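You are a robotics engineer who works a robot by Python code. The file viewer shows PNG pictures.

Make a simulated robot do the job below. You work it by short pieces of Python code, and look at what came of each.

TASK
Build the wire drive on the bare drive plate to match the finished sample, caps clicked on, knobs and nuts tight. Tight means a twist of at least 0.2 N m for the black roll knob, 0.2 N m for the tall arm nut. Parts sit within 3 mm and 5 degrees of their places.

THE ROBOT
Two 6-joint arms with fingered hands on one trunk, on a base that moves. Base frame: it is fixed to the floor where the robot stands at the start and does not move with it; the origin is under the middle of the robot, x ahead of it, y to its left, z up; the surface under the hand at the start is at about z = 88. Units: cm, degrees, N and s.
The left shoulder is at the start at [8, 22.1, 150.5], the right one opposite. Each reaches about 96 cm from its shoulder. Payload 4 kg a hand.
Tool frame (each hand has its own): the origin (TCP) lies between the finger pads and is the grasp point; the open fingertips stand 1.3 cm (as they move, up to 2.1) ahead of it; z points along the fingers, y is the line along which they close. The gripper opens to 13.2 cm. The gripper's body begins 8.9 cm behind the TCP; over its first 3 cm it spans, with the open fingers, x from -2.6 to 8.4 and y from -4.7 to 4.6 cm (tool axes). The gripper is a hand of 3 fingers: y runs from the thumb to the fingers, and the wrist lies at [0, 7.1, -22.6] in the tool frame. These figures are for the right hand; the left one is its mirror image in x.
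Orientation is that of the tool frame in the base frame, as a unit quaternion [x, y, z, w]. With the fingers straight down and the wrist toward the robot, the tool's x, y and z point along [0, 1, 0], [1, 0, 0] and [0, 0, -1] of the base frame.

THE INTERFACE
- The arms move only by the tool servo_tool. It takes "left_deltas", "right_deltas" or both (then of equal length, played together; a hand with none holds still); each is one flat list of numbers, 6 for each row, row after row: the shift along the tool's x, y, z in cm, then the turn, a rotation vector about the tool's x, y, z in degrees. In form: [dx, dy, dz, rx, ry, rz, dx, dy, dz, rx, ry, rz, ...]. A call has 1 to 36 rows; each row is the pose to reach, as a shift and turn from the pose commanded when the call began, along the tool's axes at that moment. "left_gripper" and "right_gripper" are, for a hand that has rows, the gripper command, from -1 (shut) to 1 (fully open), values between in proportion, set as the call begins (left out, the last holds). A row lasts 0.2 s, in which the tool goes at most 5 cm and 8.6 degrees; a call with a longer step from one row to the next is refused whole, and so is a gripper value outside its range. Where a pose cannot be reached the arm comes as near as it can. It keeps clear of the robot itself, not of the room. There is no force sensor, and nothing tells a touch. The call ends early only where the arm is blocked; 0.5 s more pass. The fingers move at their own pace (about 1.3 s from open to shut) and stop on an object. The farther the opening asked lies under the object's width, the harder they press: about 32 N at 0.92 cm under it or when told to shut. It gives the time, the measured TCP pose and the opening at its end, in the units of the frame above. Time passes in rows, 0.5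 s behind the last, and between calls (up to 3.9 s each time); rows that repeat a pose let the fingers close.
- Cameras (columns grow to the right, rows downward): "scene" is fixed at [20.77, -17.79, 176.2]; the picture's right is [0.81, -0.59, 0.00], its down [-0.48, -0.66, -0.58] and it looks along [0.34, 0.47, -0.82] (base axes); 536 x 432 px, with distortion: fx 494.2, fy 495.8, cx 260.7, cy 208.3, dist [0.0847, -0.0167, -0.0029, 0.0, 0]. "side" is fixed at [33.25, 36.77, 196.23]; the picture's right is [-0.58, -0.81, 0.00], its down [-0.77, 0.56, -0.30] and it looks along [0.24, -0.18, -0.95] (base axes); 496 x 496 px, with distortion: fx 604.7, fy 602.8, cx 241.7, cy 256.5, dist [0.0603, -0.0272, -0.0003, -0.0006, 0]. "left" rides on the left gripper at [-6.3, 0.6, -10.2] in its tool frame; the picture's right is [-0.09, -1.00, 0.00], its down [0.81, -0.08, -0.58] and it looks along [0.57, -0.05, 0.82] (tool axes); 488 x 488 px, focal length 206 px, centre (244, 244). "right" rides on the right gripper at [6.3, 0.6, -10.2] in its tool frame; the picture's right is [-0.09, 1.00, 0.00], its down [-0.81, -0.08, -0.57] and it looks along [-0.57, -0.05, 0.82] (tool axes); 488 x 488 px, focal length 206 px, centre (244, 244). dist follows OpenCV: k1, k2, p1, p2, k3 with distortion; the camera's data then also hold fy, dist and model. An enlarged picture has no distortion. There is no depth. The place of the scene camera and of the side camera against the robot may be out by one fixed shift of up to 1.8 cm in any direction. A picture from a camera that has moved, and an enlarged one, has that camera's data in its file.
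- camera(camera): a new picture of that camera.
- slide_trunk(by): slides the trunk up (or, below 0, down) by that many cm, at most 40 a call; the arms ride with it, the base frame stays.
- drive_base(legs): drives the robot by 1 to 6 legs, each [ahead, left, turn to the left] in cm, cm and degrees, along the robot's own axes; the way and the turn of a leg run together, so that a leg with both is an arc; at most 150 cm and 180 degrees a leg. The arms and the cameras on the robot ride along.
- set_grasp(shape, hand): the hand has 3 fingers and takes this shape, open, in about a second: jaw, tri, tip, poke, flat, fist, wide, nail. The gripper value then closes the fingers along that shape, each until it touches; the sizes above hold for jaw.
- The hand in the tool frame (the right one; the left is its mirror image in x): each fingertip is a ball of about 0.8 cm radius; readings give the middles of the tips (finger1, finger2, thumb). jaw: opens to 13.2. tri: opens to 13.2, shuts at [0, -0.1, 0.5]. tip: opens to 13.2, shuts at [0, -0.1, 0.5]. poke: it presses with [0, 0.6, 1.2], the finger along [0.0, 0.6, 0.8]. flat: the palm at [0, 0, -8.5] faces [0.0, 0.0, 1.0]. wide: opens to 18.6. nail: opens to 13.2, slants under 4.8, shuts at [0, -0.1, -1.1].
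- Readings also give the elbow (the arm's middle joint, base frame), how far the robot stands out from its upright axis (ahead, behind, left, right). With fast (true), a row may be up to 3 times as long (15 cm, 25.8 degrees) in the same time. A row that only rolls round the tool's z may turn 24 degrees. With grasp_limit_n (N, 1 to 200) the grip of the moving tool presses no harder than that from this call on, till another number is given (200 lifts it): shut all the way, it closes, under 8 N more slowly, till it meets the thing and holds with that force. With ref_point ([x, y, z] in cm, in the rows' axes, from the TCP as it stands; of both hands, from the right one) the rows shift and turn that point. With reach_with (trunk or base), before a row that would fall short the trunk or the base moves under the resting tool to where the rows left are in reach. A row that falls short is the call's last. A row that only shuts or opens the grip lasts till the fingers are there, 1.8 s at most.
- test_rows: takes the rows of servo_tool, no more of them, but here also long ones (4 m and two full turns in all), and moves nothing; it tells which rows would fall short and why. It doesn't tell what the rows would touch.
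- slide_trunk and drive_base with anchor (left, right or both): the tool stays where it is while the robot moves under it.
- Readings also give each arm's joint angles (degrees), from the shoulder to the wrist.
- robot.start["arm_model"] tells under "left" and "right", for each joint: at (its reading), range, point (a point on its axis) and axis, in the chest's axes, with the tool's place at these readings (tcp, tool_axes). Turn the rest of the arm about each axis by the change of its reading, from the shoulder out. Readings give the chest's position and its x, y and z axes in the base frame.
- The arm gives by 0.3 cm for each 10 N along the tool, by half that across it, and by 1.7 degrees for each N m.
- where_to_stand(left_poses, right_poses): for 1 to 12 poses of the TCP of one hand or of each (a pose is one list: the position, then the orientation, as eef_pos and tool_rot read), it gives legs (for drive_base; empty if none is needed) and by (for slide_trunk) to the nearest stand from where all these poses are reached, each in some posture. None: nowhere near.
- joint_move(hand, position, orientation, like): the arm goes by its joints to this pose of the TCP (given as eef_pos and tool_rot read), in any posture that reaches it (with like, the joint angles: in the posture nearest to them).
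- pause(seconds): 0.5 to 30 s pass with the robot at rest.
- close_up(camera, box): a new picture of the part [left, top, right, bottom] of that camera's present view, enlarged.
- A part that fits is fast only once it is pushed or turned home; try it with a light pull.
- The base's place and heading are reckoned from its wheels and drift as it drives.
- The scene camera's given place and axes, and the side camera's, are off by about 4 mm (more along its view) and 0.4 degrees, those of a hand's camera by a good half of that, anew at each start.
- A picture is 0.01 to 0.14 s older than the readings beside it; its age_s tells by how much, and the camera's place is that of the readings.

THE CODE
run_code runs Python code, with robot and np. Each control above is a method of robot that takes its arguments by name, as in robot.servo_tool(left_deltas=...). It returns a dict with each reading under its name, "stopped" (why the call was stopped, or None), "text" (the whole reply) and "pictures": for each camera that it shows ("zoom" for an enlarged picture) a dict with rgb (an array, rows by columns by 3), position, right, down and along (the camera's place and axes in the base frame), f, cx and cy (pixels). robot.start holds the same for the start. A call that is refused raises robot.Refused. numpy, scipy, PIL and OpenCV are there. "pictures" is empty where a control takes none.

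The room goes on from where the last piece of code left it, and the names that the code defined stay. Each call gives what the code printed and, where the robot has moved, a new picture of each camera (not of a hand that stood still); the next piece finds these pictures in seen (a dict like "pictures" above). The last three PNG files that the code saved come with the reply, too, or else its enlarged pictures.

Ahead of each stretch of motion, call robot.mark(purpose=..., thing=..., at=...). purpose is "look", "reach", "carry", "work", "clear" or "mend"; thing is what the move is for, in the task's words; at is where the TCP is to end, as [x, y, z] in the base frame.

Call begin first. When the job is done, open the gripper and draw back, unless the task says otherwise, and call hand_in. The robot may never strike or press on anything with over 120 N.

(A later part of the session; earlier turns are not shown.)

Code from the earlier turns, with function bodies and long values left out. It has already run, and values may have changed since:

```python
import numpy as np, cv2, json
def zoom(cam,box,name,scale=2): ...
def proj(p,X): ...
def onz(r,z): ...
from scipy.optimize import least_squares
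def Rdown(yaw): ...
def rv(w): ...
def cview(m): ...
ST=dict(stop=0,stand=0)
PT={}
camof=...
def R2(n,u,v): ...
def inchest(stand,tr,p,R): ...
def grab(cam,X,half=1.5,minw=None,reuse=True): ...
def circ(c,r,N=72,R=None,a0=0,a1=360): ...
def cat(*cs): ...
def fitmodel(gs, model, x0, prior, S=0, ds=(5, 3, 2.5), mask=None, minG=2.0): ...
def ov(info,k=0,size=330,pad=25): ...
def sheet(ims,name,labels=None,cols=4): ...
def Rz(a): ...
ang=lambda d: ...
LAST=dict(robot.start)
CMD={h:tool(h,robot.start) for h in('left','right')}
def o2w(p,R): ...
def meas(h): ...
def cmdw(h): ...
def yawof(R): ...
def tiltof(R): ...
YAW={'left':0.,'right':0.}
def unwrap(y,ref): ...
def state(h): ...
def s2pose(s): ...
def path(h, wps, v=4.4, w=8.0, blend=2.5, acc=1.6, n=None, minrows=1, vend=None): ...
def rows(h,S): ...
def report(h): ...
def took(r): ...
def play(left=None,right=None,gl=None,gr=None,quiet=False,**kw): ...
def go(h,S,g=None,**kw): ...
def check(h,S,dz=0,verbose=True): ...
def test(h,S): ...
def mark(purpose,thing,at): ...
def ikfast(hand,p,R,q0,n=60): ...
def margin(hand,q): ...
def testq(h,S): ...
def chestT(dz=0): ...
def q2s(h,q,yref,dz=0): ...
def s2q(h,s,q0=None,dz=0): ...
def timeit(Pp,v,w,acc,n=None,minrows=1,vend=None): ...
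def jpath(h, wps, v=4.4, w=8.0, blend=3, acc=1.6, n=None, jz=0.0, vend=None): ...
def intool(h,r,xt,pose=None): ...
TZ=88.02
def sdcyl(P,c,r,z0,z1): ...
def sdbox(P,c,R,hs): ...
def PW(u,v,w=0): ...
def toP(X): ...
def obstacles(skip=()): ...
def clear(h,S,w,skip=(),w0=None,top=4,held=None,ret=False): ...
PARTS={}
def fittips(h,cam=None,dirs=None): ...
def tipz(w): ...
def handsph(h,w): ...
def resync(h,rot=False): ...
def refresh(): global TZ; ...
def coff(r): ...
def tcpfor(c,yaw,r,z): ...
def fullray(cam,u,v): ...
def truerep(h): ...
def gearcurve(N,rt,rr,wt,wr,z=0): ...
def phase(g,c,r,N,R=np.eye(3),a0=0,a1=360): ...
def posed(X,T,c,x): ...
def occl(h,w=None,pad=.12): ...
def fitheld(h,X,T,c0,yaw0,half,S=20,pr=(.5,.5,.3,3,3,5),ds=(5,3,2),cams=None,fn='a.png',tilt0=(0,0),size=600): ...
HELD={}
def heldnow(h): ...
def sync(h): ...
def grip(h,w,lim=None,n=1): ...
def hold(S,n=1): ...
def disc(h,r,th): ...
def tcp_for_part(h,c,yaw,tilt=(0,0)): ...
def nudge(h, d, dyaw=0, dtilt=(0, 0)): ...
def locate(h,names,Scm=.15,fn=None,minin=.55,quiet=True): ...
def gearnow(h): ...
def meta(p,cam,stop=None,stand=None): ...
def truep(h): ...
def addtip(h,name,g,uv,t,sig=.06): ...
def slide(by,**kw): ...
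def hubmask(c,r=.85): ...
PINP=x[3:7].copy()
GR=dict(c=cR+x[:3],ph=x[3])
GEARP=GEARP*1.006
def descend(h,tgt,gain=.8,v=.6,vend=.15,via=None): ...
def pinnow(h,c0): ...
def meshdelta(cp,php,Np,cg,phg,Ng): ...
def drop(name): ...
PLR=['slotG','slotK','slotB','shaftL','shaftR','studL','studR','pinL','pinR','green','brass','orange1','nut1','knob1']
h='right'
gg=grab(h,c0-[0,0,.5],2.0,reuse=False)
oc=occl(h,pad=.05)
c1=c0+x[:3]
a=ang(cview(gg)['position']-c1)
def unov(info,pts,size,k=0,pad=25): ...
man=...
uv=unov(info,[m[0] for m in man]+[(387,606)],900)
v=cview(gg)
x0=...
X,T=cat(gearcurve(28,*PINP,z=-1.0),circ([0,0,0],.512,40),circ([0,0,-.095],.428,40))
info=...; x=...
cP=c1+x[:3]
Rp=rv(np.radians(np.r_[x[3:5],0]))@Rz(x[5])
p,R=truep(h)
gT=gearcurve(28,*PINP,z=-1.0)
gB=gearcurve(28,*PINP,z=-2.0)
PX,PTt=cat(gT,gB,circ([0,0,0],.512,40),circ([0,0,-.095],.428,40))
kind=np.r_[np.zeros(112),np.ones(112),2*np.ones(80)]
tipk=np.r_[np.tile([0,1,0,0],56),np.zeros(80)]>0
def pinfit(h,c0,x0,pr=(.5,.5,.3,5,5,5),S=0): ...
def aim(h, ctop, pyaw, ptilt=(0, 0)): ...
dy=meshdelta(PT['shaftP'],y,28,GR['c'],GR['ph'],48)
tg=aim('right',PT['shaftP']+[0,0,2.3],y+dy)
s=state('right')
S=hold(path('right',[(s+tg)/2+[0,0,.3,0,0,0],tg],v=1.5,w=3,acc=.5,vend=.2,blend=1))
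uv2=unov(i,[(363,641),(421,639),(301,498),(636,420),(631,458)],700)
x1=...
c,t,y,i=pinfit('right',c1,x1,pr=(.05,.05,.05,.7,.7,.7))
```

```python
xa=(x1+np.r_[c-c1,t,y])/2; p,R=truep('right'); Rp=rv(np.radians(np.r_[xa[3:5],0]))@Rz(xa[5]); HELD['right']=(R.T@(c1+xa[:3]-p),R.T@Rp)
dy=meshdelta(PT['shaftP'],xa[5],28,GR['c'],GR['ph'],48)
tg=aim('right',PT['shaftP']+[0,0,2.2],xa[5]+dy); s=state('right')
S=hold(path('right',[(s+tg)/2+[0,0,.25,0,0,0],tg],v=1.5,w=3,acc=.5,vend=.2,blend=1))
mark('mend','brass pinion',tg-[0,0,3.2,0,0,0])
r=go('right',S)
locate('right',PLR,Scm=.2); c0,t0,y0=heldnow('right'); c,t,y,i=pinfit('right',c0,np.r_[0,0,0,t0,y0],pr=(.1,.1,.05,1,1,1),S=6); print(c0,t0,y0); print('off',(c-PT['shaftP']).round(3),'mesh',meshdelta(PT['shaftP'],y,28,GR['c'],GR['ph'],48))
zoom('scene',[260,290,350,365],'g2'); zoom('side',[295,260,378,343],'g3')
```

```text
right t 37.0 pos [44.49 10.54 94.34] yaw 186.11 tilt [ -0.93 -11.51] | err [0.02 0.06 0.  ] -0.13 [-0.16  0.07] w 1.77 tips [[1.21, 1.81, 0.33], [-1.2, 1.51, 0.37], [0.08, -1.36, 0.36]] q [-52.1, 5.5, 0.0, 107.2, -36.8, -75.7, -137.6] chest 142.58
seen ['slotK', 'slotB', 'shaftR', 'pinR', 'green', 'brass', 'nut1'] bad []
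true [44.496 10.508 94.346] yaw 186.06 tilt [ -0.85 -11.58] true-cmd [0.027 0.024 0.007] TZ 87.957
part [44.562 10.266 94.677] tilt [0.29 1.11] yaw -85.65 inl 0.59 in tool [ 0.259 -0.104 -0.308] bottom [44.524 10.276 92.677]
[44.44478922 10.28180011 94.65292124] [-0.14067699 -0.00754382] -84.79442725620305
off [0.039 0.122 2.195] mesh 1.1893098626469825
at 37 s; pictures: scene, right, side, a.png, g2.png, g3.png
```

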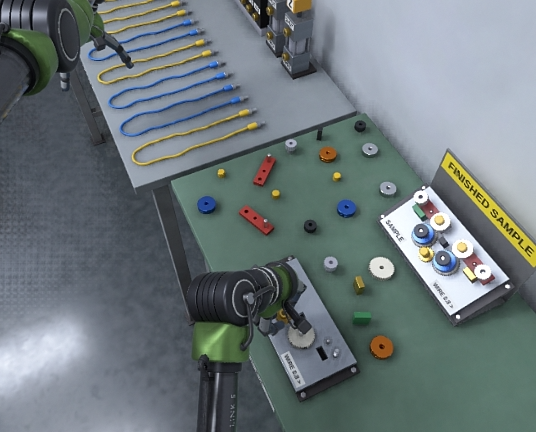

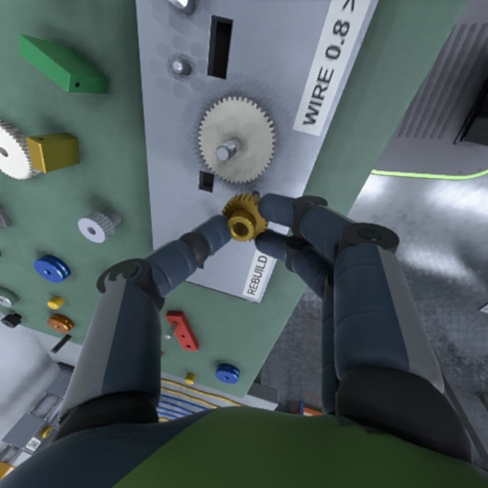

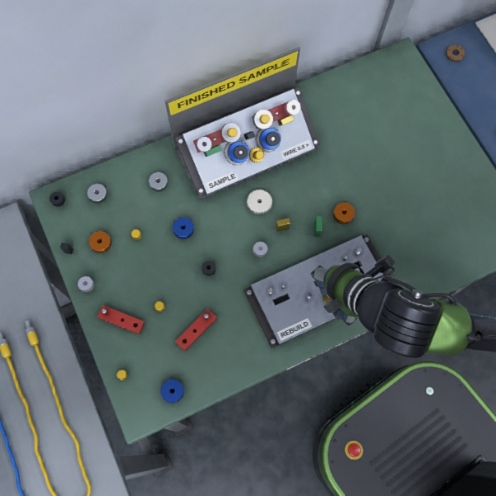

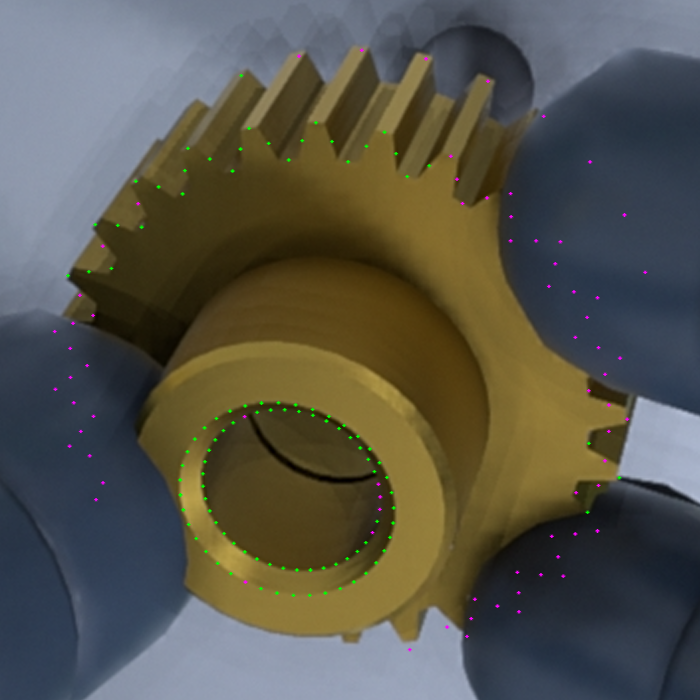

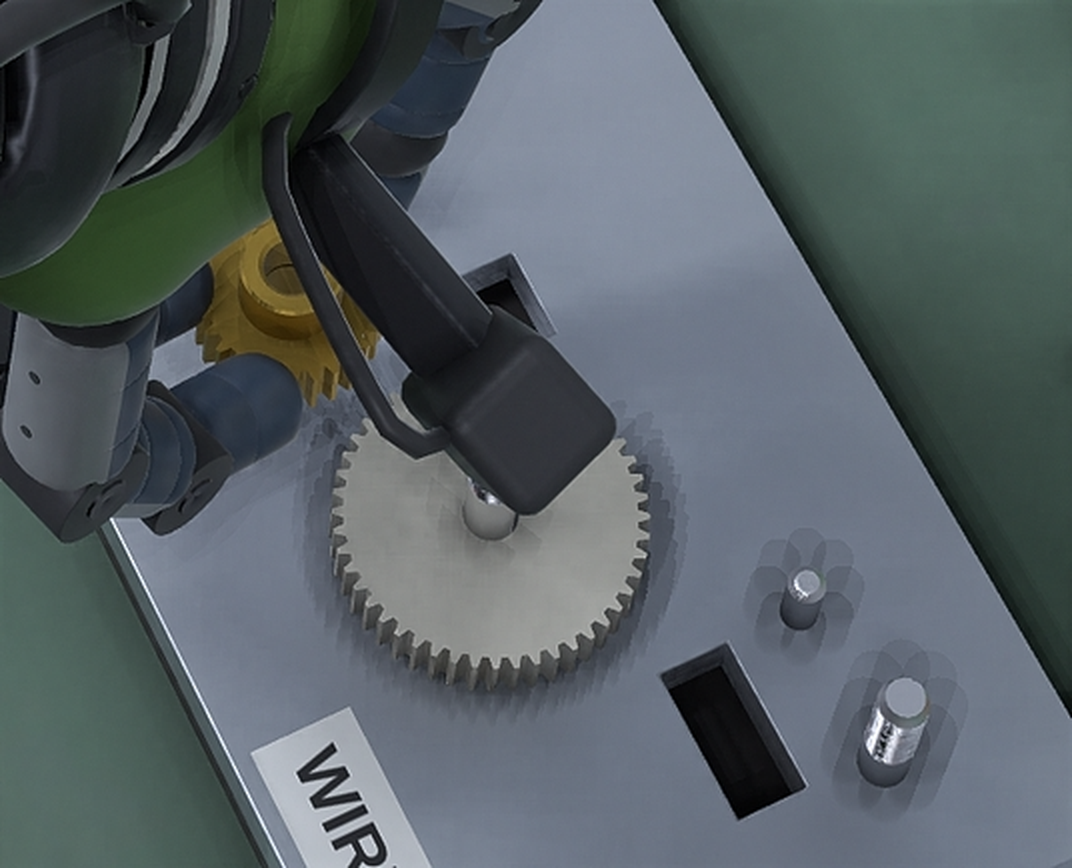

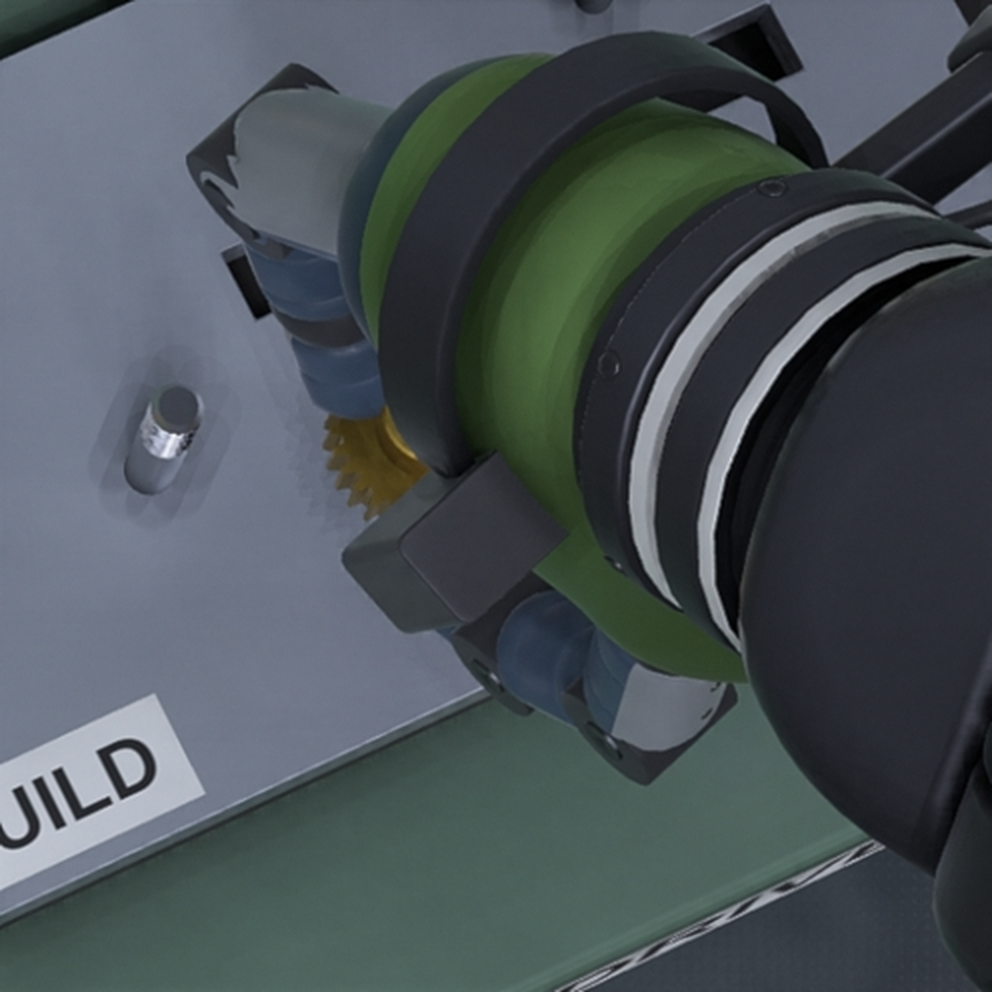

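```python
dy=meshdelta(PT['shaftP'],y,28,GR['c'],GR['ph'],48)
t1=aim('right',PT['shaftP']+[0,0,2.12],y+dy,(0,-.3)); t2=t1-[0,0,1.5,0,0,0]
S=hold(np.vstack([[(state('right')+t1)/2],path('right',[t1,t2],v=.3,acc=.3,vend=.2,blend=.05)])); print(S.round(2))
mark('carry','brass pinion',t1-[0,0,3.1,0,0,0])
r=go('right',S)
locate('right',PLR,Scm=.2); c0,t0,y0=heldnow('right'); c,t,y,i=pinfit('right',c0,np.r_[0,0,0,t0,y0],pr=(.1,.1,.1,2,2,2),S=10); print(c0,t0,y0); print('off',(c-PT['shaftP']).round(3),'mesh',meshdelta(PT['shaftP'],y,28,GR['c'],GR['ph'],48))
```

```text
[[ 44.45  10.42  94.3  186.84  -0.78 -12.3 ]
 [ 44.43  10.36  94.21 187.45  -0.79 -13.01]
 [ 44.43  10.36  93.95 187.45  -0.79 -13.01]
 [ 44.43  10.36  93.69 187.45  -0.79 -13.01]
 [ 44.43  10.36  93.43 187.45  -0.79 -13.01]
 [ 44.43  10.36  93.17 187.45  -0.79 -13.01]
 [ 44.43  10.36  92.91 187.45  -0.79 -13.01]
 [ 44.43  10.36  92.76 187.45  -0.79 -13.01]
 [ 44.43  10.36  92.76 187.45  -0.79 -13.01]]
right t 39.0 pos [44.4  10.38 93.19] yaw 187.51 tilt [ -0.6  -13.22] | err [-0.03  0.02  0.43] 0.06 [ 0.2  -0.21] w 1.58 tips [[1.18, 1.66, 0.26], [-1.18, 1.36, 0.36], [0.05, -1.31, 0.37]] q [-52.4, 3.9, 0.0, 106.3, -37.8, -72.2, -136.8] chest 142.57
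seen ['slotK', 'slotB', 'shaftR', 'pinR', 'green', 'brass', 'nut1', 'knob1'] bad []
true [44.352 10.342 93.134] yaw 187.50 tilt [ -0.59 -13.22] true-cmd [-0.081 -0.018  0.373] TZ 87.974
part [44.346 10.057 93.292] tilt [ 2.98 -5.01] yaw -88.57 inl 0.58 in tool [ 0.287  0.008 -0.152] bottom [44.52  10.161 91.303]
[44.41503449 10.10131456 93.46763386] [ 0.22706426 -0.50869655] -84.20379025699037
off [-0.182 -0.086  0.793] mesh 3.9623909481271165
at 39 s; pictures: scene, right, side, a.png
```

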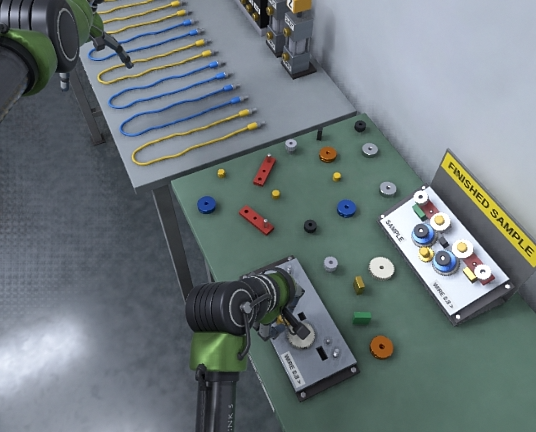

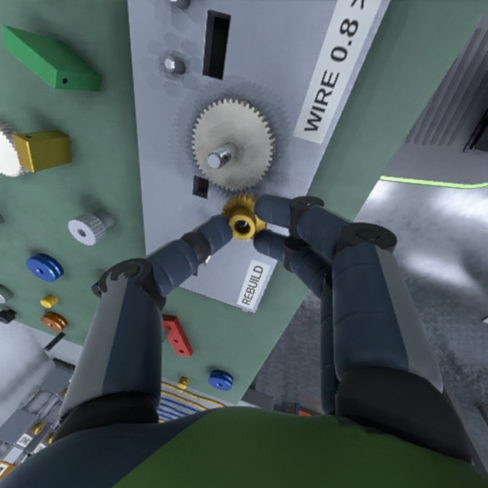

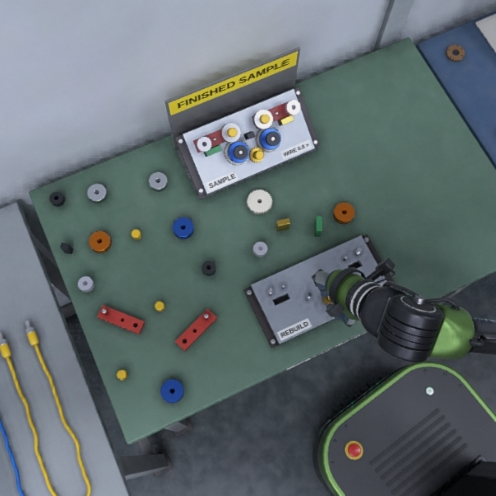

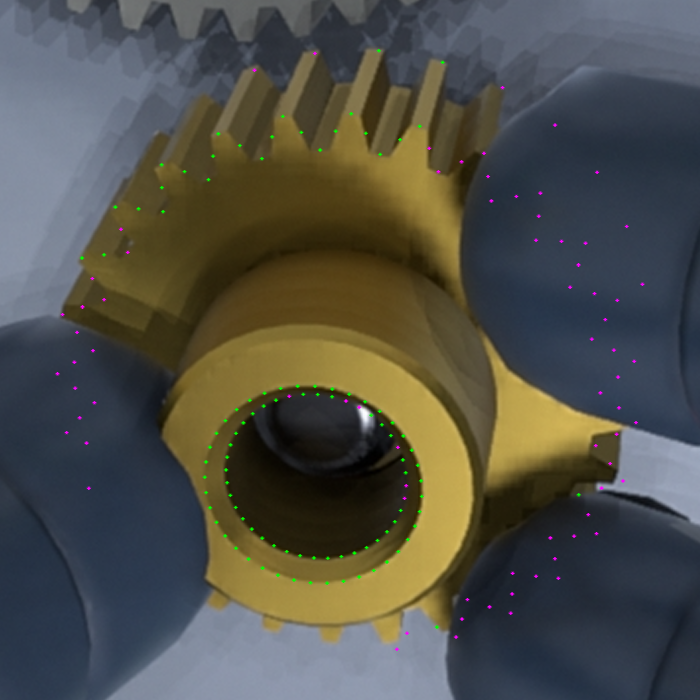

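```python
s=state('right'); s[2]+=.35; s[0]+=.08; s[1]+=.04
r=go('right',[s]*3,3.8)
locate('right',PLR,Scm=.2); zoom('right',[170,130,330,290],'g2'); zoom('scene',[260,290,350,365],'g3')
```

```text
right t 40.2 pos [44.4  10.38 93.07] yaw 187.51 tilt [ -0.68 -13.15] | err [-0.11 -0.02 -0.04] 0.06 [ 0.11 -0.13] w 3.77 tips [[1.22, 2.84, 0.45], [-1.24, 2.77, 0.44], [-0.07, -2.69, 0.39]] q [-52.4, 3.9, 0.0, 106.3, -37.8, -72.2, -136.9] chest 142.5
seen ['slotG', 'slotK', 'slotB', 'shaftL', 'shaftR', 'pinR', 'green', 'brass', 'nut1'] bad []
true [44.534 10.28  93.076] yaw 187.49 tilt [ -0.72 -13.18] true-cmd [ 0.021 -0.119 -0.035] TZ 87.973
at 40 s; pictures: scene, right, side, g2.png, g3.png
```

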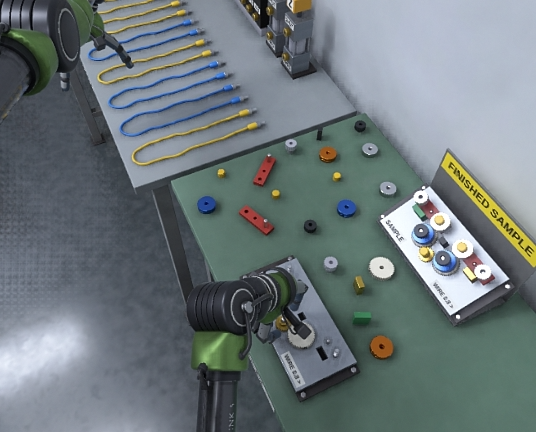

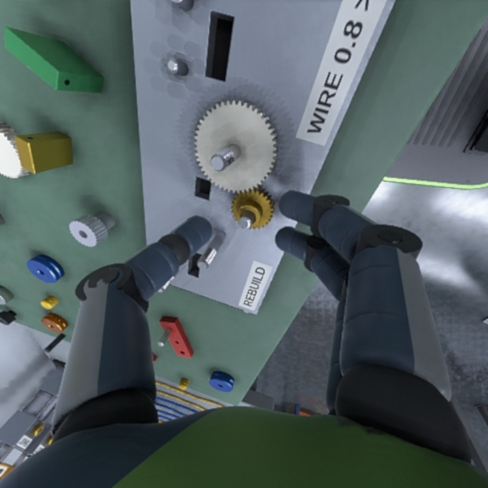

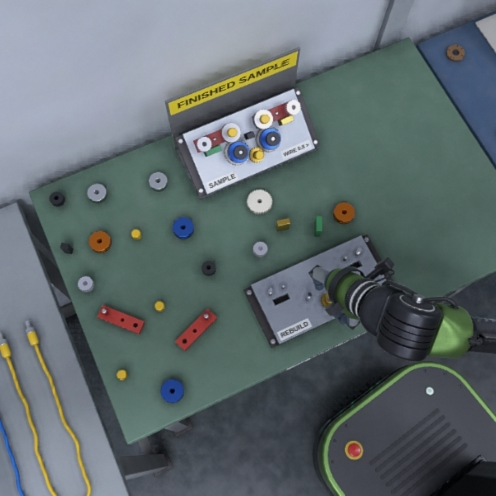

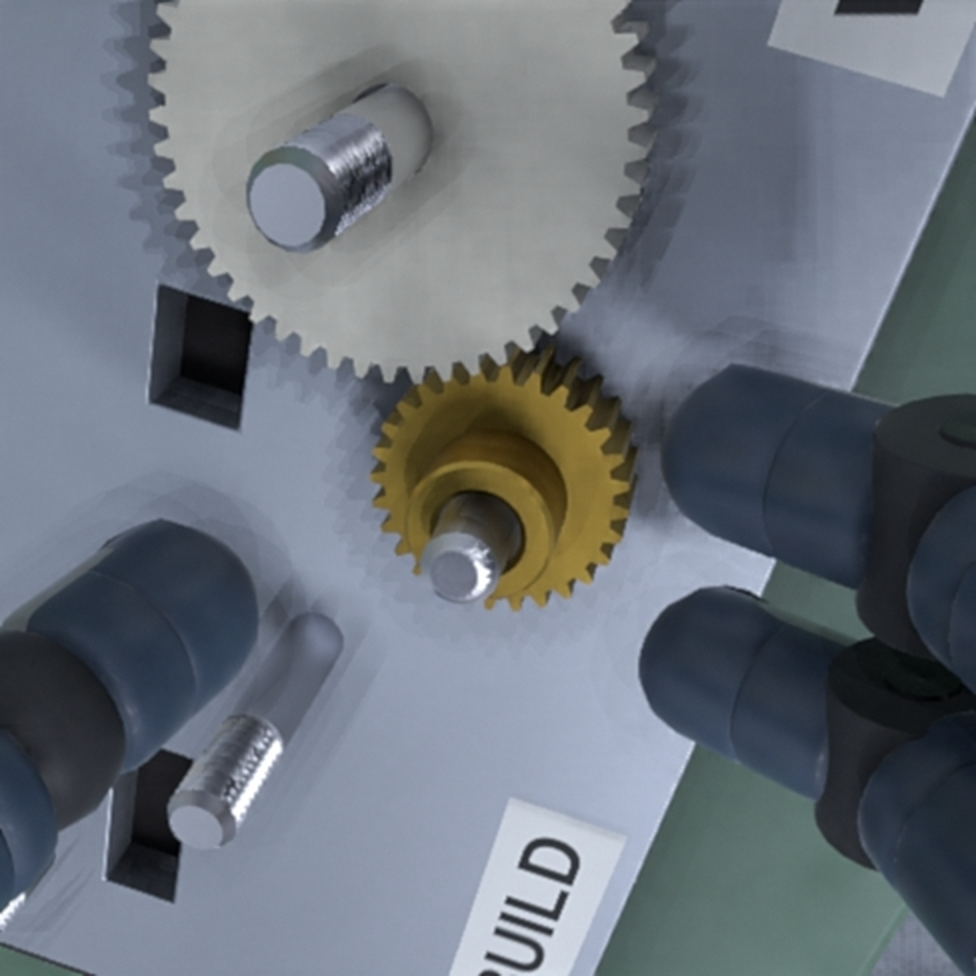

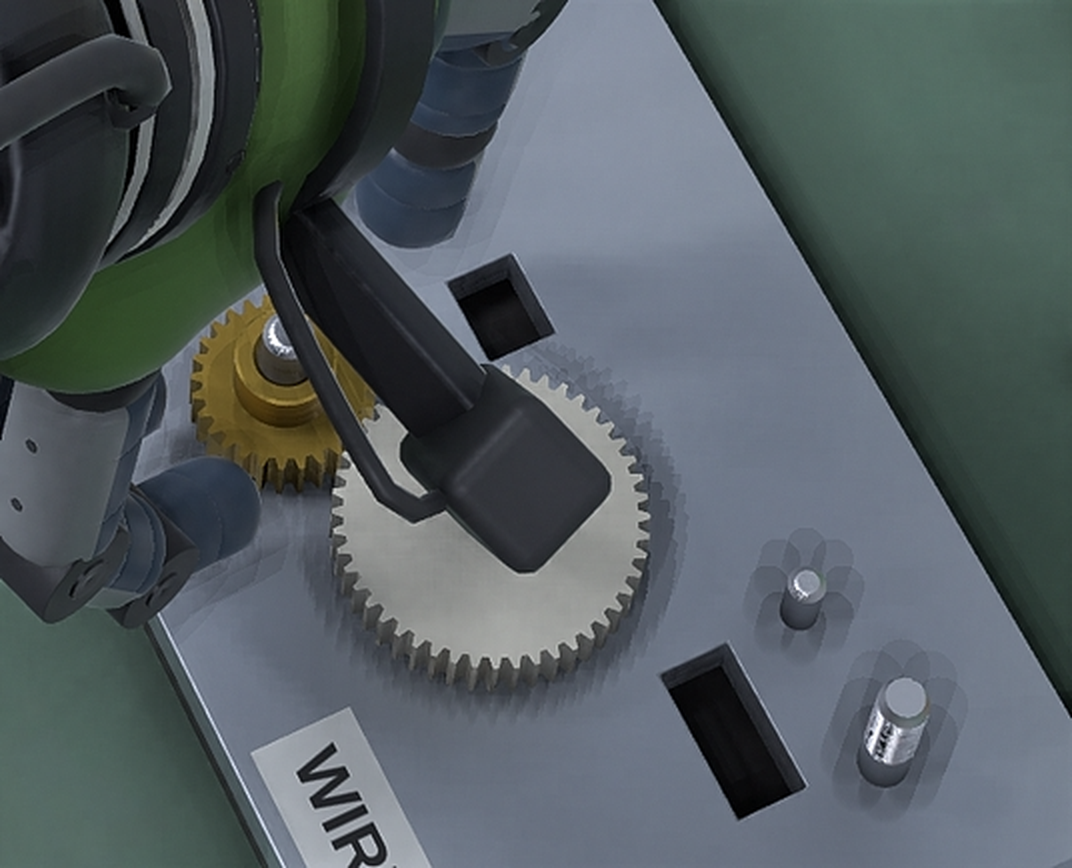

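```python
def seatedgear(cams,c0,N,P_,mask=None):
    gs=[grab(c_,c0,P_[0]+.4,reuse=False) for c_ in cams]; a=ang(gs[0]['position']-c0)
    ph=phase(gs[0],c0,(P_[0]+P_[1])/2,N,a0=a-360/N*5,a1=a+360/N*5)[0]
    x,info=fitmodel(gs,lambda x:posed(*gearcurve(N,*P_),c0,x),[0,0,0,0,0,ph],[.1,.1,.2,1,1,1],0,(3,2,2),mask=mask); print('gear at',toP(c0+x[:3]).round(3),x.round(2),info['inl']); return dict(c=c0+x[:3],ph=x[5]),info
GP,i1=seatedgear(['right'],np.r_[PT['shaftP'][:2],PT['slotK'][2]+1],28,PINP)
GR,i2=seatedgear(['right'],np.r_[PT['shaftR'][:2],PT['slotK'][2]+1],48,GEARP)
print('mesh',meshdelta(GP['c'],GP['ph'],28,GR['c'],GR['ph'],48)); sheet([ov(i1,0,500),ov(i2,0,500)],'a.png')
PARTS['pinion']=dict(c=np.r_[PT['shaftP'][:2],PT['slotK'][2]]); HELD.pop('right')
def thumbdown(yaw,th): t=-Rdown(yaw)[:,1]; return th*np.cross([0,0,1],t)[:2]
G=PT['gear1']
for yaw in(125,135,145,155):
    tg=np.r_[G[:2]-.3*Rdown(yaw)[:2,1],TZ+1.35,yaw,thumbdown(yaw,1.5)]; print(yaw); check('right',[tg]); clear('right',[tg],7.0,top=5)
```

```text
gear at [-0.015 -2.721  0.979] [-0.02  0.02 -0.02 -0.45  0.   -0.27] 0.8660714285714286
gear at [ 3.282 -0.785  0.99 ] [ 0.05  0.   -0.01 -0.01 -0.    0.7 ] 0.9947916666666666
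mesh -5.609993225296189
125
rows 1 ikerr 1.08 margin -9.0 qmin [-32.  59.   0.  13. -40. -73. -80.] qmax [-32.  59.   0.  13. -40. -73. -80.] qend [-32.  59.   0.  13. -40. -73. -80.]
clear [(-1.19, 'sampleparts', (0, 33)), (-0.35, 'sampleplate', (0, 39)), (-0.03, 'table', (0, 44)), (0.93, 'gear1', (0, 14)), (2.51, 'brass', (0, 14))]
135
rows 1 ikerr 0.29 margin -9.0 qmin [-32.  59.   0.  13. -41. -68. -88.] qmax [-32.  59.   0.  13. -41. -68. -88.] qend [-32.  59.   0.  13. -41. -68. -88.]
clear [(-1.76, 'sampleparts', (0, 33)), (-0.83, 'sampleplate', (0, 39)), (-0.03, 'table', (0, 44)), (0.93, 'gear1', (0, 14)), (1.72, 'brass', (0, 8))]
145
rows 1 ikerr 0.00 margin 4.5 qmin [ -32.   52.    0.   27.  -38.  -67. -101.] qmax [ -32.   52.    0.   27.  -38.  -67. -101.] qend [ -32.   52.    0.   27.  -38.  -67. -101.]
clear [(-2.12, 'sampleparts', (0, 34)), (-1.12, 'sampleplate', (0, 40)), (-0.03, 'table', (0, 44)), (0.88, 'brass', (0, 9)), (0.93, 'gear1', (0, 29))]
155
rows 1 ikerr 0.01 margin 13.0 qmin [ -31.   48.    0.   35.  -35.  -64. -113.] qmax [ -31.   48.    0.   35.  -35.  -64. -113.] qend [ -31.   48.    0.   35.  -35.  -64. -113.]
clear [(-2.44, 'sampleparts', (0, 34)), (-1.39, 'sampleplate', (0, 40)), (-0.03, 'table', (0, 44)), (0.14, 'brass', (0, 9)), (0.93, 'gear1', (0, 29))]
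at 40 s; pictures: a.png
```

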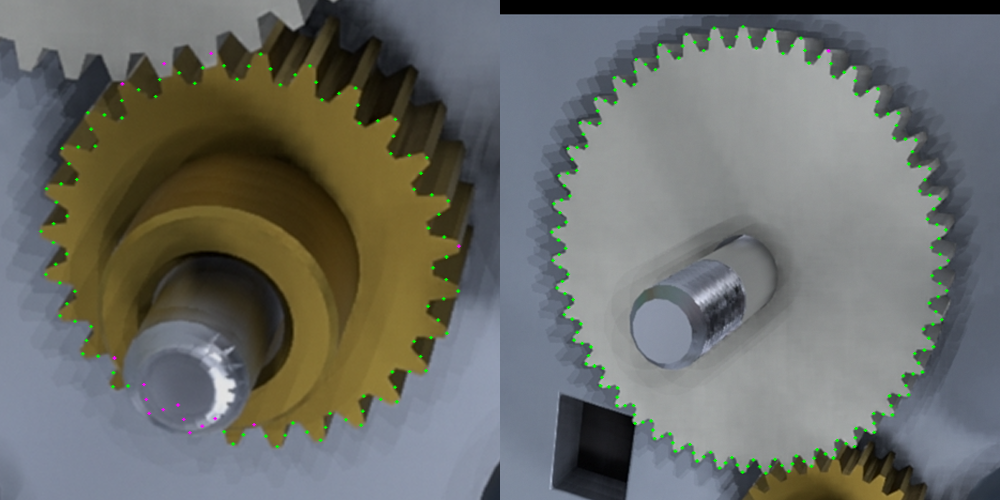

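```python
def qat(hand,stand,tr,p,yaw):
    pc,Rc=inchest(stand,tr,p,Rdown(yaw)); best=None
    for a in(0,120,-120):
        q,e=ikfast(hand,pc,Rc,[0,25,0,60,0,-90,a],80); q[6]=(q[6]+180)%360-180
        if e<.1 and q[5]<0: return q
    return None
def okq(q): return q is not None and q[3]>=30 and q[5]>-112 and abs(q[6])<166 and abs(q[0])<100
def trs(hand,stand,p,yaw):
    o=[t for t in range(-26,9,2) if okq(qat(hand,stand,t,p,yaw))]; return (o[0],o[-1]) if o else None
zt=TZ+1.4
T=[('right','gear1',[*PT['gear1'][:2],zt],100),('right','shaftL',PW(-3.3,-.8,1.4),160),('right','shaftLhi',PW(-3.3,-.8,7),160),
('left','arm1',[54.3,32.5,zt],-169.5),('left','armL',PW(-7,3,1.4),-190.8),('left','arm2',[63.8,42.5,zt],-57.7),('left','armR',PW(7,3,1.4),-10.8),('left','armRhi',PW(7,3,4.5),-10.8),
('left','blk',[80.9,43.3,91.3],135.7),('left','slotK',PW(0,1.2,2.5),-10.8),('left','slotKhi',PW(0,1.2,6),-10.8),('left','roller1',[82.7,22,zt],125),('left','roller2',[87.5,32.9,zt],145),('left','rollerL',PW(-3.3,3,2.5),82),('left','rollerR',PW(3.3,3,2.5),54),
('left','green',[57,2.7,91.3],-126.9),('left','slotG',PW(-7.6,1.2,2.5),-190.8),('left','brass',[61.1,7.9,91.3],-203),('left','slotB',PW(7.6,1.2,2.5),-190.8),('left','knob2',[90.6,39.7,90],155),('left','blue1',[71.9,23.4,zt],130),('left','nut2',[72.6,44,91],150),('left','cap1',[76,31.3,zt],140)]
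for stand in [(3,26,-12),(6,27,-12),(5,30,-16)]:
    print(stand,[(n,trs(h,stand,p,y)) for h,n,p,y in T])
```

```text
(3, 26, -12) [('gear1', (-26, -4)), ('shaftL', (-26, 8)), ('shaftLhi', (-22, 8)), ('arm1', (-26, 8)), ('armL', (-26, 8)), ('arm2', (2, 8)), ('armR', (0, 0)), ('armRhi', (2, 2)), ('blk', (-26, 0)), ('slotK', (6, 8)), ('slotKhi', None), ('roller1', (-26, -12)), ('roller2', (-26, -16)), ('rollerL', (-26, 8)), ('rollerR', (-20, 8)), ('green', (-16, -2)), ('slotG', (-26, 8)), ('brass', (-26, 8)), ('slotB', (-26, 8)), ('knob2', (-26, -20)), ('blue1', (-26, 6)), ('nut2', (-26, 8)), ('cap1', (-26, 4))]
(6, 27, -12) [('gear1', (-24, 0)), ('shaftL', (-26, 8)), ('shaftLhi', (-20, 8)), ('arm1', (-26, 8)), ('armL', (-26, 8)), ('arm2', (4, 8)), ('armR', (0, 2)), ('armRhi', (4, 4)), ('blk', (-26, 4)), ('slotK', (6, 8)), ('slotKhi', None), ('roller1', (-26, -6)), ('roller2', (-26, -8)), ('rollerL', (-26, 8)), ('rollerR', (-20, 8)), ('green', (-12, 0)), ('slotG', (-26, 8)), ('brass', (-26, 8)), ('slotB', (-26, 8)), ('knob2', (-26, -12)), ('blue1', (-26, 8)), ('nut2', (-26, 8)), ('cap1', (-26, 8))]
(5, 30, -16) [('gear1', (-26, -2)), ('shaftL', (-26, 8)), ('shaftLhi', (-22, 8)), ('arm1', (-26, 8)), ('armL', (-26, 8)), ('arm2', (4, 8)), ('armR', (-2, 0)), ('armRhi', (2, 2)), ('blk', (-26, 4)), ('slotK', (6, 8)), ('slotKhi', (8, 8)), ('roller1', (-26, -8)), ('roller2', (-26, -8)), ('rollerL', (-26, 8)), ('rollerR', (-22, 8)), ('green', (-14, -2)), ('slotG', (-26, 8)), ('brass', (-26, 8)), ('slotB', (-26, 8)), ('knob2', (-26, -12)), ('blue1', (-26, 8)), ('nut2', (-26, 8)), ('cap1', (-26, 8))]
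at 40 s; pictures: none, as the robot has not moved
```

```python
T=[('right','gear1',[*PT['gear1'][:2],zt],100),('right','shaftL',PW(-3.3,-.8,1.4),160),('right','shaftLhi',PW(-3.3,-.8,7),160),
('right','arm1',[54.3,32.5,zt],190.5),('right','armL',PW(-7,3,1.4),169.2),('right','arm2',[63.8,42.5,zt],122.3),('right','armR',PW(7,3,1.4),169.2),
('left','arm1',[54.3,32.5,zt],-169.5),('left','armL',PW(-7,3,1.4),-190.8),
('left','blk',[80.9,43.3,91.3],-44.3),('left','blkhi',[80.9,43.3,95],-44.3),('left','slotK',PW(0,1.2,2.5),-190.8),('left','roller1',[82.7,22,zt],125),('left','roller2',[87.5,32.9,zt],145),('left','rollerL',PW(-3.3,3,2.5),82),('left','rollerR',PW(3.3,3,2.5),54),
('left','green',[57,2.7,91.3],-126.9),('left','slotG',PW(-7.6,1.2,2.5),-190.8),('left','brass',[61.1,7.9,91.3],-203),('left','slotB',PW(7.6,1.2,2.5),-190.8),('left','knob2',[90.6,39.7,90],155),('right','brass',[61.1,7.9,91.3],157),('right','slotB',PW(7.6,1.2,2.5),169.2)]
for stand in [(9,23,-12),(9,22,-8),(10,22,-6)]:
    print(stand,[(h[0],n,trs(h,stand,p,y)) for h,n,p,y in T])
```

```text
(9, 23, -12) [('r', 'gear1', (-18, 4)), ('r', 'shaftL', (-24, 8)), ('r', 'shaftLhi', (-20, 8)), ('r', 'arm1', (-26, 8)), ('r', 'armL', (-26, 8)), ('r', 'arm2', (-26, -20)), ('r', 'armR', (-16, 8)), ('l', 'arm1', (-26, 8)), ('l', 'armL', (-26, 8)), ('l', 'blk', None), ('l', 'blkhi', None), ('l', 'slotK', (-26, 8)), ('l', 'roller1', (-26, 0)), ('l', 'roller2', (-26, -2)), ('l', 'rollerL', (-24, 8)), ('l', 'rollerR', (-18, 8)), ('l', 'green', (-8, 6)), ('l', 'slotG', (-26, 8)), ('l', 'brass', (-26, 8)), ('l', 'slotB', (-26, 8)), ('l', 'knob2', (-26, -6)), ('r', 'brass', (-26, 8)), ('r', 'slotB', (-16, 8))]
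(9, 22, -8) [('r', 'gear1', (-18, 6)), ('r', 'shaftL', (-24, 8)), ('r', 'shaftLhi', (-18, 8)), ('r', 'arm1', (-26, 8)), ('r', 'armL', (-26, 8)), ('r', 'arm2', (-26, -18)), ('r', 'armR', (-20, 8)), ('l', 'arm1', (-26, 8)), ('l', 'armL', (-26, 8)), ('l', 'blk', None), ('l', 'blkhi', None), ('l', 'slotK', (-26, 8)), ('l', 'roller1', (-26, -2)), ('l', 'roller2', (-26, -4)), ('l', 'rollerL', (-24, 8)), ('l', 'rollerR', (-18, 8)), ('l', 'green', (-10, 6)), ('l', 'slotG', (-26, 8)), ('l', 'brass', (-26, 8)), ('l', 'slotB', (-26, 8)), ('l', 'knob2', (-26, -8)), ('r', 'brass', (-26, 8)), ('r', 'slotB', (-18, 8))]
(10, 22, -6) [('r', 'gear1', (-16, 8)), ('r', 'shaftL', (-24, 8)), ('r', 'shaftLhi', (-18, 8)), ('r', 'arm1', (-26, 8)), ('r', 'armL', (-26, 8)), ('r', 'arm2', (-24, -14)), ('r', 'armR', (-20, 8)), ('l', 'arm1', (-26, 8)), ('l', 'armL', (-26, 8)), ('l', 'blk', None), ('l', 'blkhi', None), ('l', 'slotK', (-26, 8)), ('l', 'roller1', (-26, -2)), ('l', 'roller2', (-26, -4)), ('l', 'rollerL', (-24, 8)), ('l', 'rollerR', (-18, 8)), ('l', 'green', (-10, 6)), ('l', 'slotG', (-26, 8)), ('l', 'brass', (-26, 8)), ('l', 'slotB', (-26, 8)), ('l', 'knob2', (-26, -8)), ('r', 'brass', (-26, 8)), ('r', 'slotB', (-20, 8))]
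at 40 s; pictures: none, as the robot has not moved
```

```python
for stand in [(12,22,-7),(13,22,-6),(12,23,-10)]:
    print(stand,[(h[0],n,trs(h,stand,p,y)) for h,n,p,y in T])
stand=(12.5,22,-7)
for tr in(-8,-4):
    print(tr)
    for h,n,p,y in T:
        q=qat(h,stand,tr,p,y); print('  ',h,n,None if q is None else q.round(0))
for n,u,v in [('b3',695,757),('b3',761,725),('b3',682,880)]: camof['b3']='side'; print(onz(R2(n,u,v),0.5).round(1))
camof['b2']='scene'; print(onz(R2('b2',470,577),.5).round(1),onz(R2('b2',513,559),.5).round(1))
print(np.array(stand[:2])+(Rz(stand[2])@[29,24,0])[:2])
```

```text
(12, 22, -7) [('r', 'gear1', (-14, 8)), ('r', 'shaftL', (-22, 8)), ('r', 'shaftLhi', (-18, 8)), ('r', 'arm1', (-26, 8)), ('r', 'armL', (-26, 8)), ('r', 'arm2', (-22, -12)), ('r', 'armR', (-22, 8)), ('l', 'arm1', (-26, 8)), ('l', 'armL', (-26, 8)), ('l', 'blk', None), ('l', 'blkhi', None), ('l', 'slotK', (-26, 8)), ('l', 'roller1', (-26, 2)), ('l', 'roller2', (-26, 0)), ('l', 'rollerL', (-24, 8)), ('l', 'rollerR', (-18, 8)), ('l', 'green', (-8, 8)), ('l', 'slotG', (-26, 8)), ('l', 'brass', (-26, 8)), ('l', 'slotB', (-26, 8)), ('l', 'knob2', (-26, -4)), ('r', 'brass', (-26, 8)), ('r', 'slotB', (-20, 8))]
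(13, 22, -6) [('r', 'gear1', (-14, 8)), ('r', 'shaftL', (-22, 8)), ('r', 'shaftLhi', (-16, 8)), ('r', 'arm1', (-26, 8)), ('r', 'armL', (-26, 8)), ('r', 'arm2', (-20, -8)), ('r', 'armR', (-22, 8)), ('l', 'arm1', (-26, 8)), ('l', 'armL', (-26, 8)), ('l', 'blk', (-4, -4)), ('l', 'blkhi', (0, 0)), ('l', 'slotK', (-26, 8)), ('l', 'roller1', (-26, 2)), ('l', 'roller2', (-26, 0)), ('l', 'rollerL', (-24, 8)), ('l', 'rollerR', (-18, 8)), ('l', 'green', (-8, 8)), ('l', 'slotG', (-24, 8)), ('l', 'brass', (-26, 8)), ('l', 'slotB', (-26, 8)), ('l', 'knob2', (-26, -2)), ('r', 'brass', (-26, 8)), ('r', 'slotB', (-20, 8))]
(12, 23, -10) [('r', 'gear1', (-16, 8)), ('r', 'shaftL', (-24, 8)), ('r', 'shaftLhi', (-18, 8)), ('r', 'arm1', (-26, 8)), ('r', 'armL', (-26, 8)), ('r', 'arm2', (-22, -12)), ('r', 'armR', (-18, 8)), ('l', 'arm1', (-26, 8)), ('l', 'armL', (-26, 8)), ('l', 'blk', None), ('l', 'blkhi', (0, 0)), ('l', 'slotK', (-24, 8)), ('l', 'roller1', (-26, 4)), ('l', 'roller2', (-26, 2)), ('l', 'rollerL', (-24, 8)), ('l', 'rollerR', (-18, 8)), ('l', 'green', (-6, 8)), ('l', 'slotG', (-24, 8)), ('l', 'brass', (-26, 8)), ('l', 'slotB', (-26, 8)), ('l', 'knob2', (-26, -2)), ('r', 'brass', (-26, 8)), ('r', 'slotB', (-18, 8))]
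-8
   right gear1 [ -25.   21.    0.   80.  -41. -104.  -91.]
   right shaftL [ -43.  -14.    0.  125.  -32.  -86. -129.]
   right shaftLhi [ -43.  -11.    0.  132.  -32.  -95. -134.]
   right arm1 [ -54.    9.    0.   97.  -24.  -74. -143.]
   right armL [ -41.   -7.    0.  118.  -27.  -82. -138.]
   right arm2 [-56.  54.   0.  23. -38. -91. -69.]
   right armR [ -17.  -20.    0.  129.  -14.  -72. -159.]
   left arm1 [ -19.  -16.    0.  124.  -23.  -75. -144.]
   left armL [ -43.   -6.    0.  117.  -24.  -79. -143.]
   left blk [   3.   44.    0.   45.  -28. -119.  -47.]
   left blkhi [   3.   43.    0.   52.  -30. -124.  -51.]
   left slotK [ -54.    0.    0.  112.  -29.  -85. -135.]
   left roller1 [ -8.  32.   0.  63.  27. -65. 135.]
   left roller2 [  1.  35.   0.  58.  22. -59. 145.]
   left rollerL [-33.   0.   0. 112.  33. -89. 128.]
   left rollerR [-39.  10.   0. 100.  40. -99. 111.]
   left green [ -50.   27.    0.   75.  -40. -112.  -82.]
   left slotG [ -45.   -8.    0.  121.  -25.  -81. -142.]
   left brass [ -39.   12.    0.   97.  -15.  -71. -157.]
   left slotB [ -60.    9.    0.  101.  -32.  -86. -129.]
   left knob2 [  7.  39.   0.  51.  19. -55. 149.]
   right brass [ -24.    2.    0.  109.  -25.  -80. -142.]
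   right slotB [ -18.  -23.    0.  133.  -14.  -73. -159.]
-4
   right gear1 [-25.  21.   0.  73. -40. -99. -87.]
   right shaftL [ -43.  -16.    0.  119.  -33.  -80. -125.]
   right shaftLhi [ -43.  -14.    0.  127.  -32.  -88. -131.]
   right arm1 [ -54.    8.    0.   91.  -25.  -68. -140.]
   right armL [ -41.   -9.    0.  113.  -28.  -75. -135.]
   right arm2 None
   right armR [ -17.  -21.    0.  123.  -15.  -65. -157.]
   left arm1 [ -19.  -17.    0.  117.  -24.  -68. -141.]
   left armL [ -43.   -7.    0.  111.  -25.  -73. -140.]
   left blk [   3.   47.    0.   32.  -26. -110.  -42.]
   left blkhi [   3.   44.    0.   44.  -28. -118.  -47.]
   left slotK [ -54.   -1.    0.  107.  -30.  -79. -131.]
   left roller1 [ -8.  33.   0.  55.  29. -58. 132.]
   left roller2 [  1.  36.   0.  50.  24. -52. 142.]
   left rollerL [-33.  -1.   0. 107.  34. -83. 125.]
   left rollerR [-39.   9.   0.  95.  40. -94. 107.]
   left green [ -50.   27.    0.   68.  -39. -107.  -77.]
   left slotG [ -45.   -9.    0.  115.  -26.  -75. -139.]
   left brass [ -39.   11.    0.   91.  -16.  -65. -155.]
   left slotB [ -60.    8.    0.   96.  -33.  -81. -125.]
   left knob2 [  7.  41.   0.  41.  22. -47. 146.]
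   right brass [ -24.    1.    0.  103.  -26.  -74. -139.]
   right slotB [ -17.  -24.    0.  127.  -15.  -66. -157.]
[48.  52.2  0.5]
[46.9 46.6  0.5]
[41.  58.1  0.5]
[47.1 46.5  0.5] [52.3 45.4  0.5]
[44.20870264 42.28689668]
at 40 s; pictures: none, as the robot has not moved
```

```python
for yaw in(90,95,100,105,110):
    tg=np.r_[G[:2]-.3*Rdown(yaw)[:2,1],TZ+1.35,yaw,thumbdown(yaw,1.5)]; print(yaw,qat('right',stand,-8,tg[:3],yaw).round(0),qat('right',stand,-8,tg[:3]+[0,0,6],yaw).round(0)); clear('right',[tg],7.0,top=5)
YG=98; Gh=np.r_[G[:2]-[1.0,0],95.5]
pre=np.r_[(Rz(-stand[2])@(Gh-[stand[0],stand[1],0])),YG-stand[2]]; print(pre)
s=state('right'); S=path('right',[np.r_[s[0]-.6,s[1],97.5,s[3]-3,0,-9],np.r_[52,-1,98,135,0,0],pre],v=4,acc=1,blend=3)
check('right',S); clear('right',S,7.0,w0=3.8); testq('right',S)
ride=[np.r_[Rz(stand[2]*t)@pre[:3]+[stand[0]*t,stand[1]*t,0],pre[3]+stand[2]*t] for t in np.linspace(0,1,15)]; clear('right',ride,7)
```

```text
90 [ -25.   23.    0.   77.  -40. -109.  -83.] [ -25.   25.    0.   85.  -43. -116.  -90.]
clear [(-0.03, 'table', (0, 44)), (0.93, 'gear1', (0, 29)), (1.81, 'sampleparts', (0, 33)), (2.58, 'sampleplate', (0, 39)), (5.0, 'nut1', (0, 8))]
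95 [ -25.   22.    0.   78.  -41. -107.  -87.] [ -25.   24.    0.   86.  -43. -113.  -94.]
clear [(-0.03, 'table', (0, 44)), (0.93, 'gear1', (0, 29)), (1.31, 'sampleparts', (0, 33)), (2.11, 'sampleplate', (0, 39)), (4.62, 'nut1', (0, 8))]
100 [ -25.   21.    0.   80.  -41. -104.  -91.] [ -25.   23.    0.   88.  -43. -111.  -98.]
clear [(-0.03, 'table', (0, 44)), (0.82, 'sampleparts', (0, 33)), (0.93, 'gear1', (0, 14)), (1.65, 'sampleplate', (0, 39)), (4.26, 'nut1', (0, 8))]
105 [ -25.   20.    0.   81.  -41. -101.  -95.] [ -25.   22.    0.   89.  -42. -108. -102.]
clear [(-0.03, 'table', (0, 44)), (0.35, 'sampleparts', (0, 33)), (0.93, 'gear1', (0, 14)), (1.21, 'sampleplate', (0, 39)), (3.93, 'nut1', (0, 8))]
110 [-25.  19.   0.  83. -40. -98. -99.] [ -25.   21.    0.   90.  -42. -105. -106.]
clear [(-0.09, 'sampleparts', (0, 33)), (-0.03, 'table', (0, 44)), (0.78, 'sampleplate', (0, 39)), (0.93, 'gear1', (0, 14)), (3.6, 'brass', (0, 14))]
[ 55.66034573  -6.84822641  95.5        105.        ]
rows 15 ikerr 0.00 margin 2.3 qmin [ -52.    5.    0.   89.  -43. -113. -139.] qmax [-26.  22.   0. 110. -35. -74. -96.] qend [ -26.   22.    0.   89.  -43. -113.  -96.]
clear [(1.07, 'shaftL', (0, 44)), (1.52, 'pinion', (0, 14)), (1.6, 'shaftP', (0, 14)), (2.09, 'gear2', (0, 14))]
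every row is in reach
clear [(2.71, 'sampleparts', (14, 42)), (2.93, 'brass', (9, 14)), (2.93, 'green', (5, 14)), (4.83, 'orange1', (0, 29))]
at 40 s; pictures: scene, side
```

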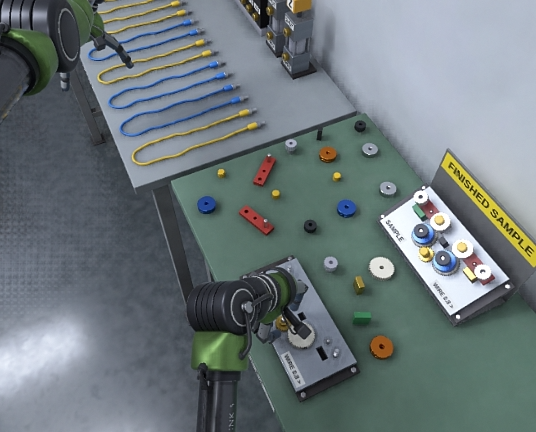

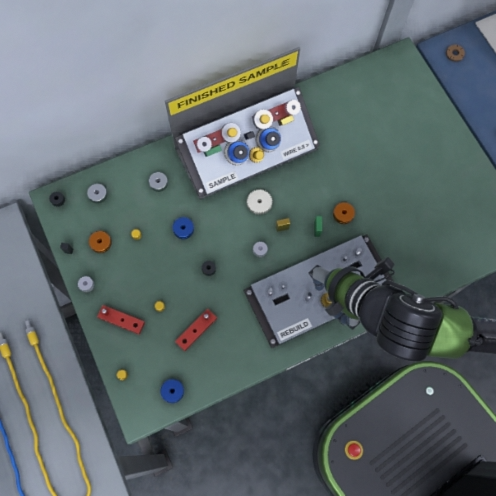

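```python
Gh=np.r_[G[:2]-[1.8,0],97.0]; pre=np.r_[(Rz(-stand[2])@(Gh-[stand[0],stand[1],0])),104-stand[2]]
S=path('right',[np.r_[s[0]-.6,s[1],97.5,s[3]-3,0,-9],np.r_[51,-1,98,140,0,0],pre],v=4,acc=1,blend=3)
check('right',S); ride=[np.r_[Rz(stand[2]*t)@pre[:3]+[stand[0]*t,stand[1]*t,0],pre[3]+stand[2]*t] for t in np.linspace(0,1,15)]; clear('right',ride,7)
mark('reach','second white gear',np.r_[G[:2],TZ+1.35])
r=go('right',S,7.0)
def drive(leg):
    b0=np.array(LAST['robot x, y, heading']); r=robot.drive_base(legs=[list(leg)]); took(r); b1=np.array(LAST['robot x, y, heading']); print(b0,b1)
    Rd=Rz(b1[2]-b0[2])
    for h in CMD: CMD[h]=(Rd@(CMD[h][0]-[b0[0],b0[1],0])+[b1[0],b1[1],0],Rd@CMD[h][1]); YAW[h]+=b1[2]-b0[2]
    ST['stand']+=1; report('right'); report('left'); return r
if not r.get('stopped'):
    r=drive([12.5,22,-7]); print(r['text'])
```

```text
rows 15 ikerr 0.00 margin 3.3 qmin [ -52.    5.    0.   94.  -43. -112. -139.] qmax [ -26.   21.    0.  110.  -35.  -73. -103.] qend [ -26.   21.    0.   94.  -43. -112. -103.]
clear [(3.37, 'sampleparts', (14, 44)), (4.43, 'brass', (11, 14)), (4.43, 'green', (4, 29)), (5.52, 'studR', (0, 14))]
right t 43.7 pos [54.86 -6.98 97.04] yaw 111.20 tilt [ 0.25 -0.07] | err [-0.01 -0.03  0.04] 0.20 [ 0.25 -0.07] w 6.94 tips [[1.2, 4.32, 0.52], [-1.15, 4.33, 0.63], [-0.01, -4.38, 0.38]] q [-25.9, 20.0, 0.0, 95.5, -43.4, -112.0, -103.4] chest 142.51
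[-0.16  0.09  0.  ] [13.93 21.47 -6.8 ]
right t 46.4 pos [67.44  7.77 97.05] yaw 104.25 tilt [ 0.14 -0.21] | err [-0.3  -0.2   0.05] 0.05 [ 0.14 -0.21] w 6.94 tips [[1.2, 4.32, 0.52], [-1.15, 4.33, 0.63], [-0.01, -4.38, 0.38]] q [-25.9, 20.0, 0.0, 95.5, -43.4, -111.9, -103.4] chest 142.33
left t 46.4 pos [ 66.1   93.88 102.47] yaw -6.97 tilt [-0.15  0.17] | err [-0.08 -0.17  0.17] -0.01 [-0.01 -0.01] w 13.19 tips [[-1.25, 7.41, 0.49], [1.14, 7.45, 0.5], [-0.09, -7.46, 0.34]] q [53.2, 69.8, 0.0, 13.3, -32.5, -106.8, -56.1] chest 142.33
clock: 46.4
left_eef_pos: [66.1, 93.88, 102.47]
left_tool_rot: [0.749, 0.663, -0.002, 0.0]
left_width: 13.19
left_shape: jaw
left_fingertips: [[-1.25, 7.41, 0.49], [1.14, 7.45, 0.5], [-0.09, -7.46, 0.34]]
left_joint angles: [53.2, 69.8, 0.0, 13.3, -32.5, -106.8, -56.1]
left_elbow: [49.98, 68.7, 133.11]
right_eef_pos: [67.44, 7.77, 97.05]
right_tool_rot: [-0.124, 0.992, 0.001, 0.002]
right_width: 6.94
right_shape: jaw
right_fingertips: [[1.2, 4.32, 0.52], [-1.15, 4.33, 0.63], [-0.01, -4.38, 0.38]]
right_joint angles: [-25.9, 20.0, 0.0, 95.5, -43.4, -111.9, -103.4]
right_elbow: [34.67, 3.73, 108.48]
trunk travel left (down, up): [-67.7, 16.3]
robot x, y, heading: [13.93, 21.47, -6.8]
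stands out: [58.6, 29.0, 83.7, 31.4]
chest position: [14.27, 21.56, 142.33]
chest axes: [[0.9927, -0.1209, -0.0024], [0.1209, 0.9927, -0.0016], [0.0025, 0.0013, 1.0]]
at 46 s; pictures: scene, right, left, side
```

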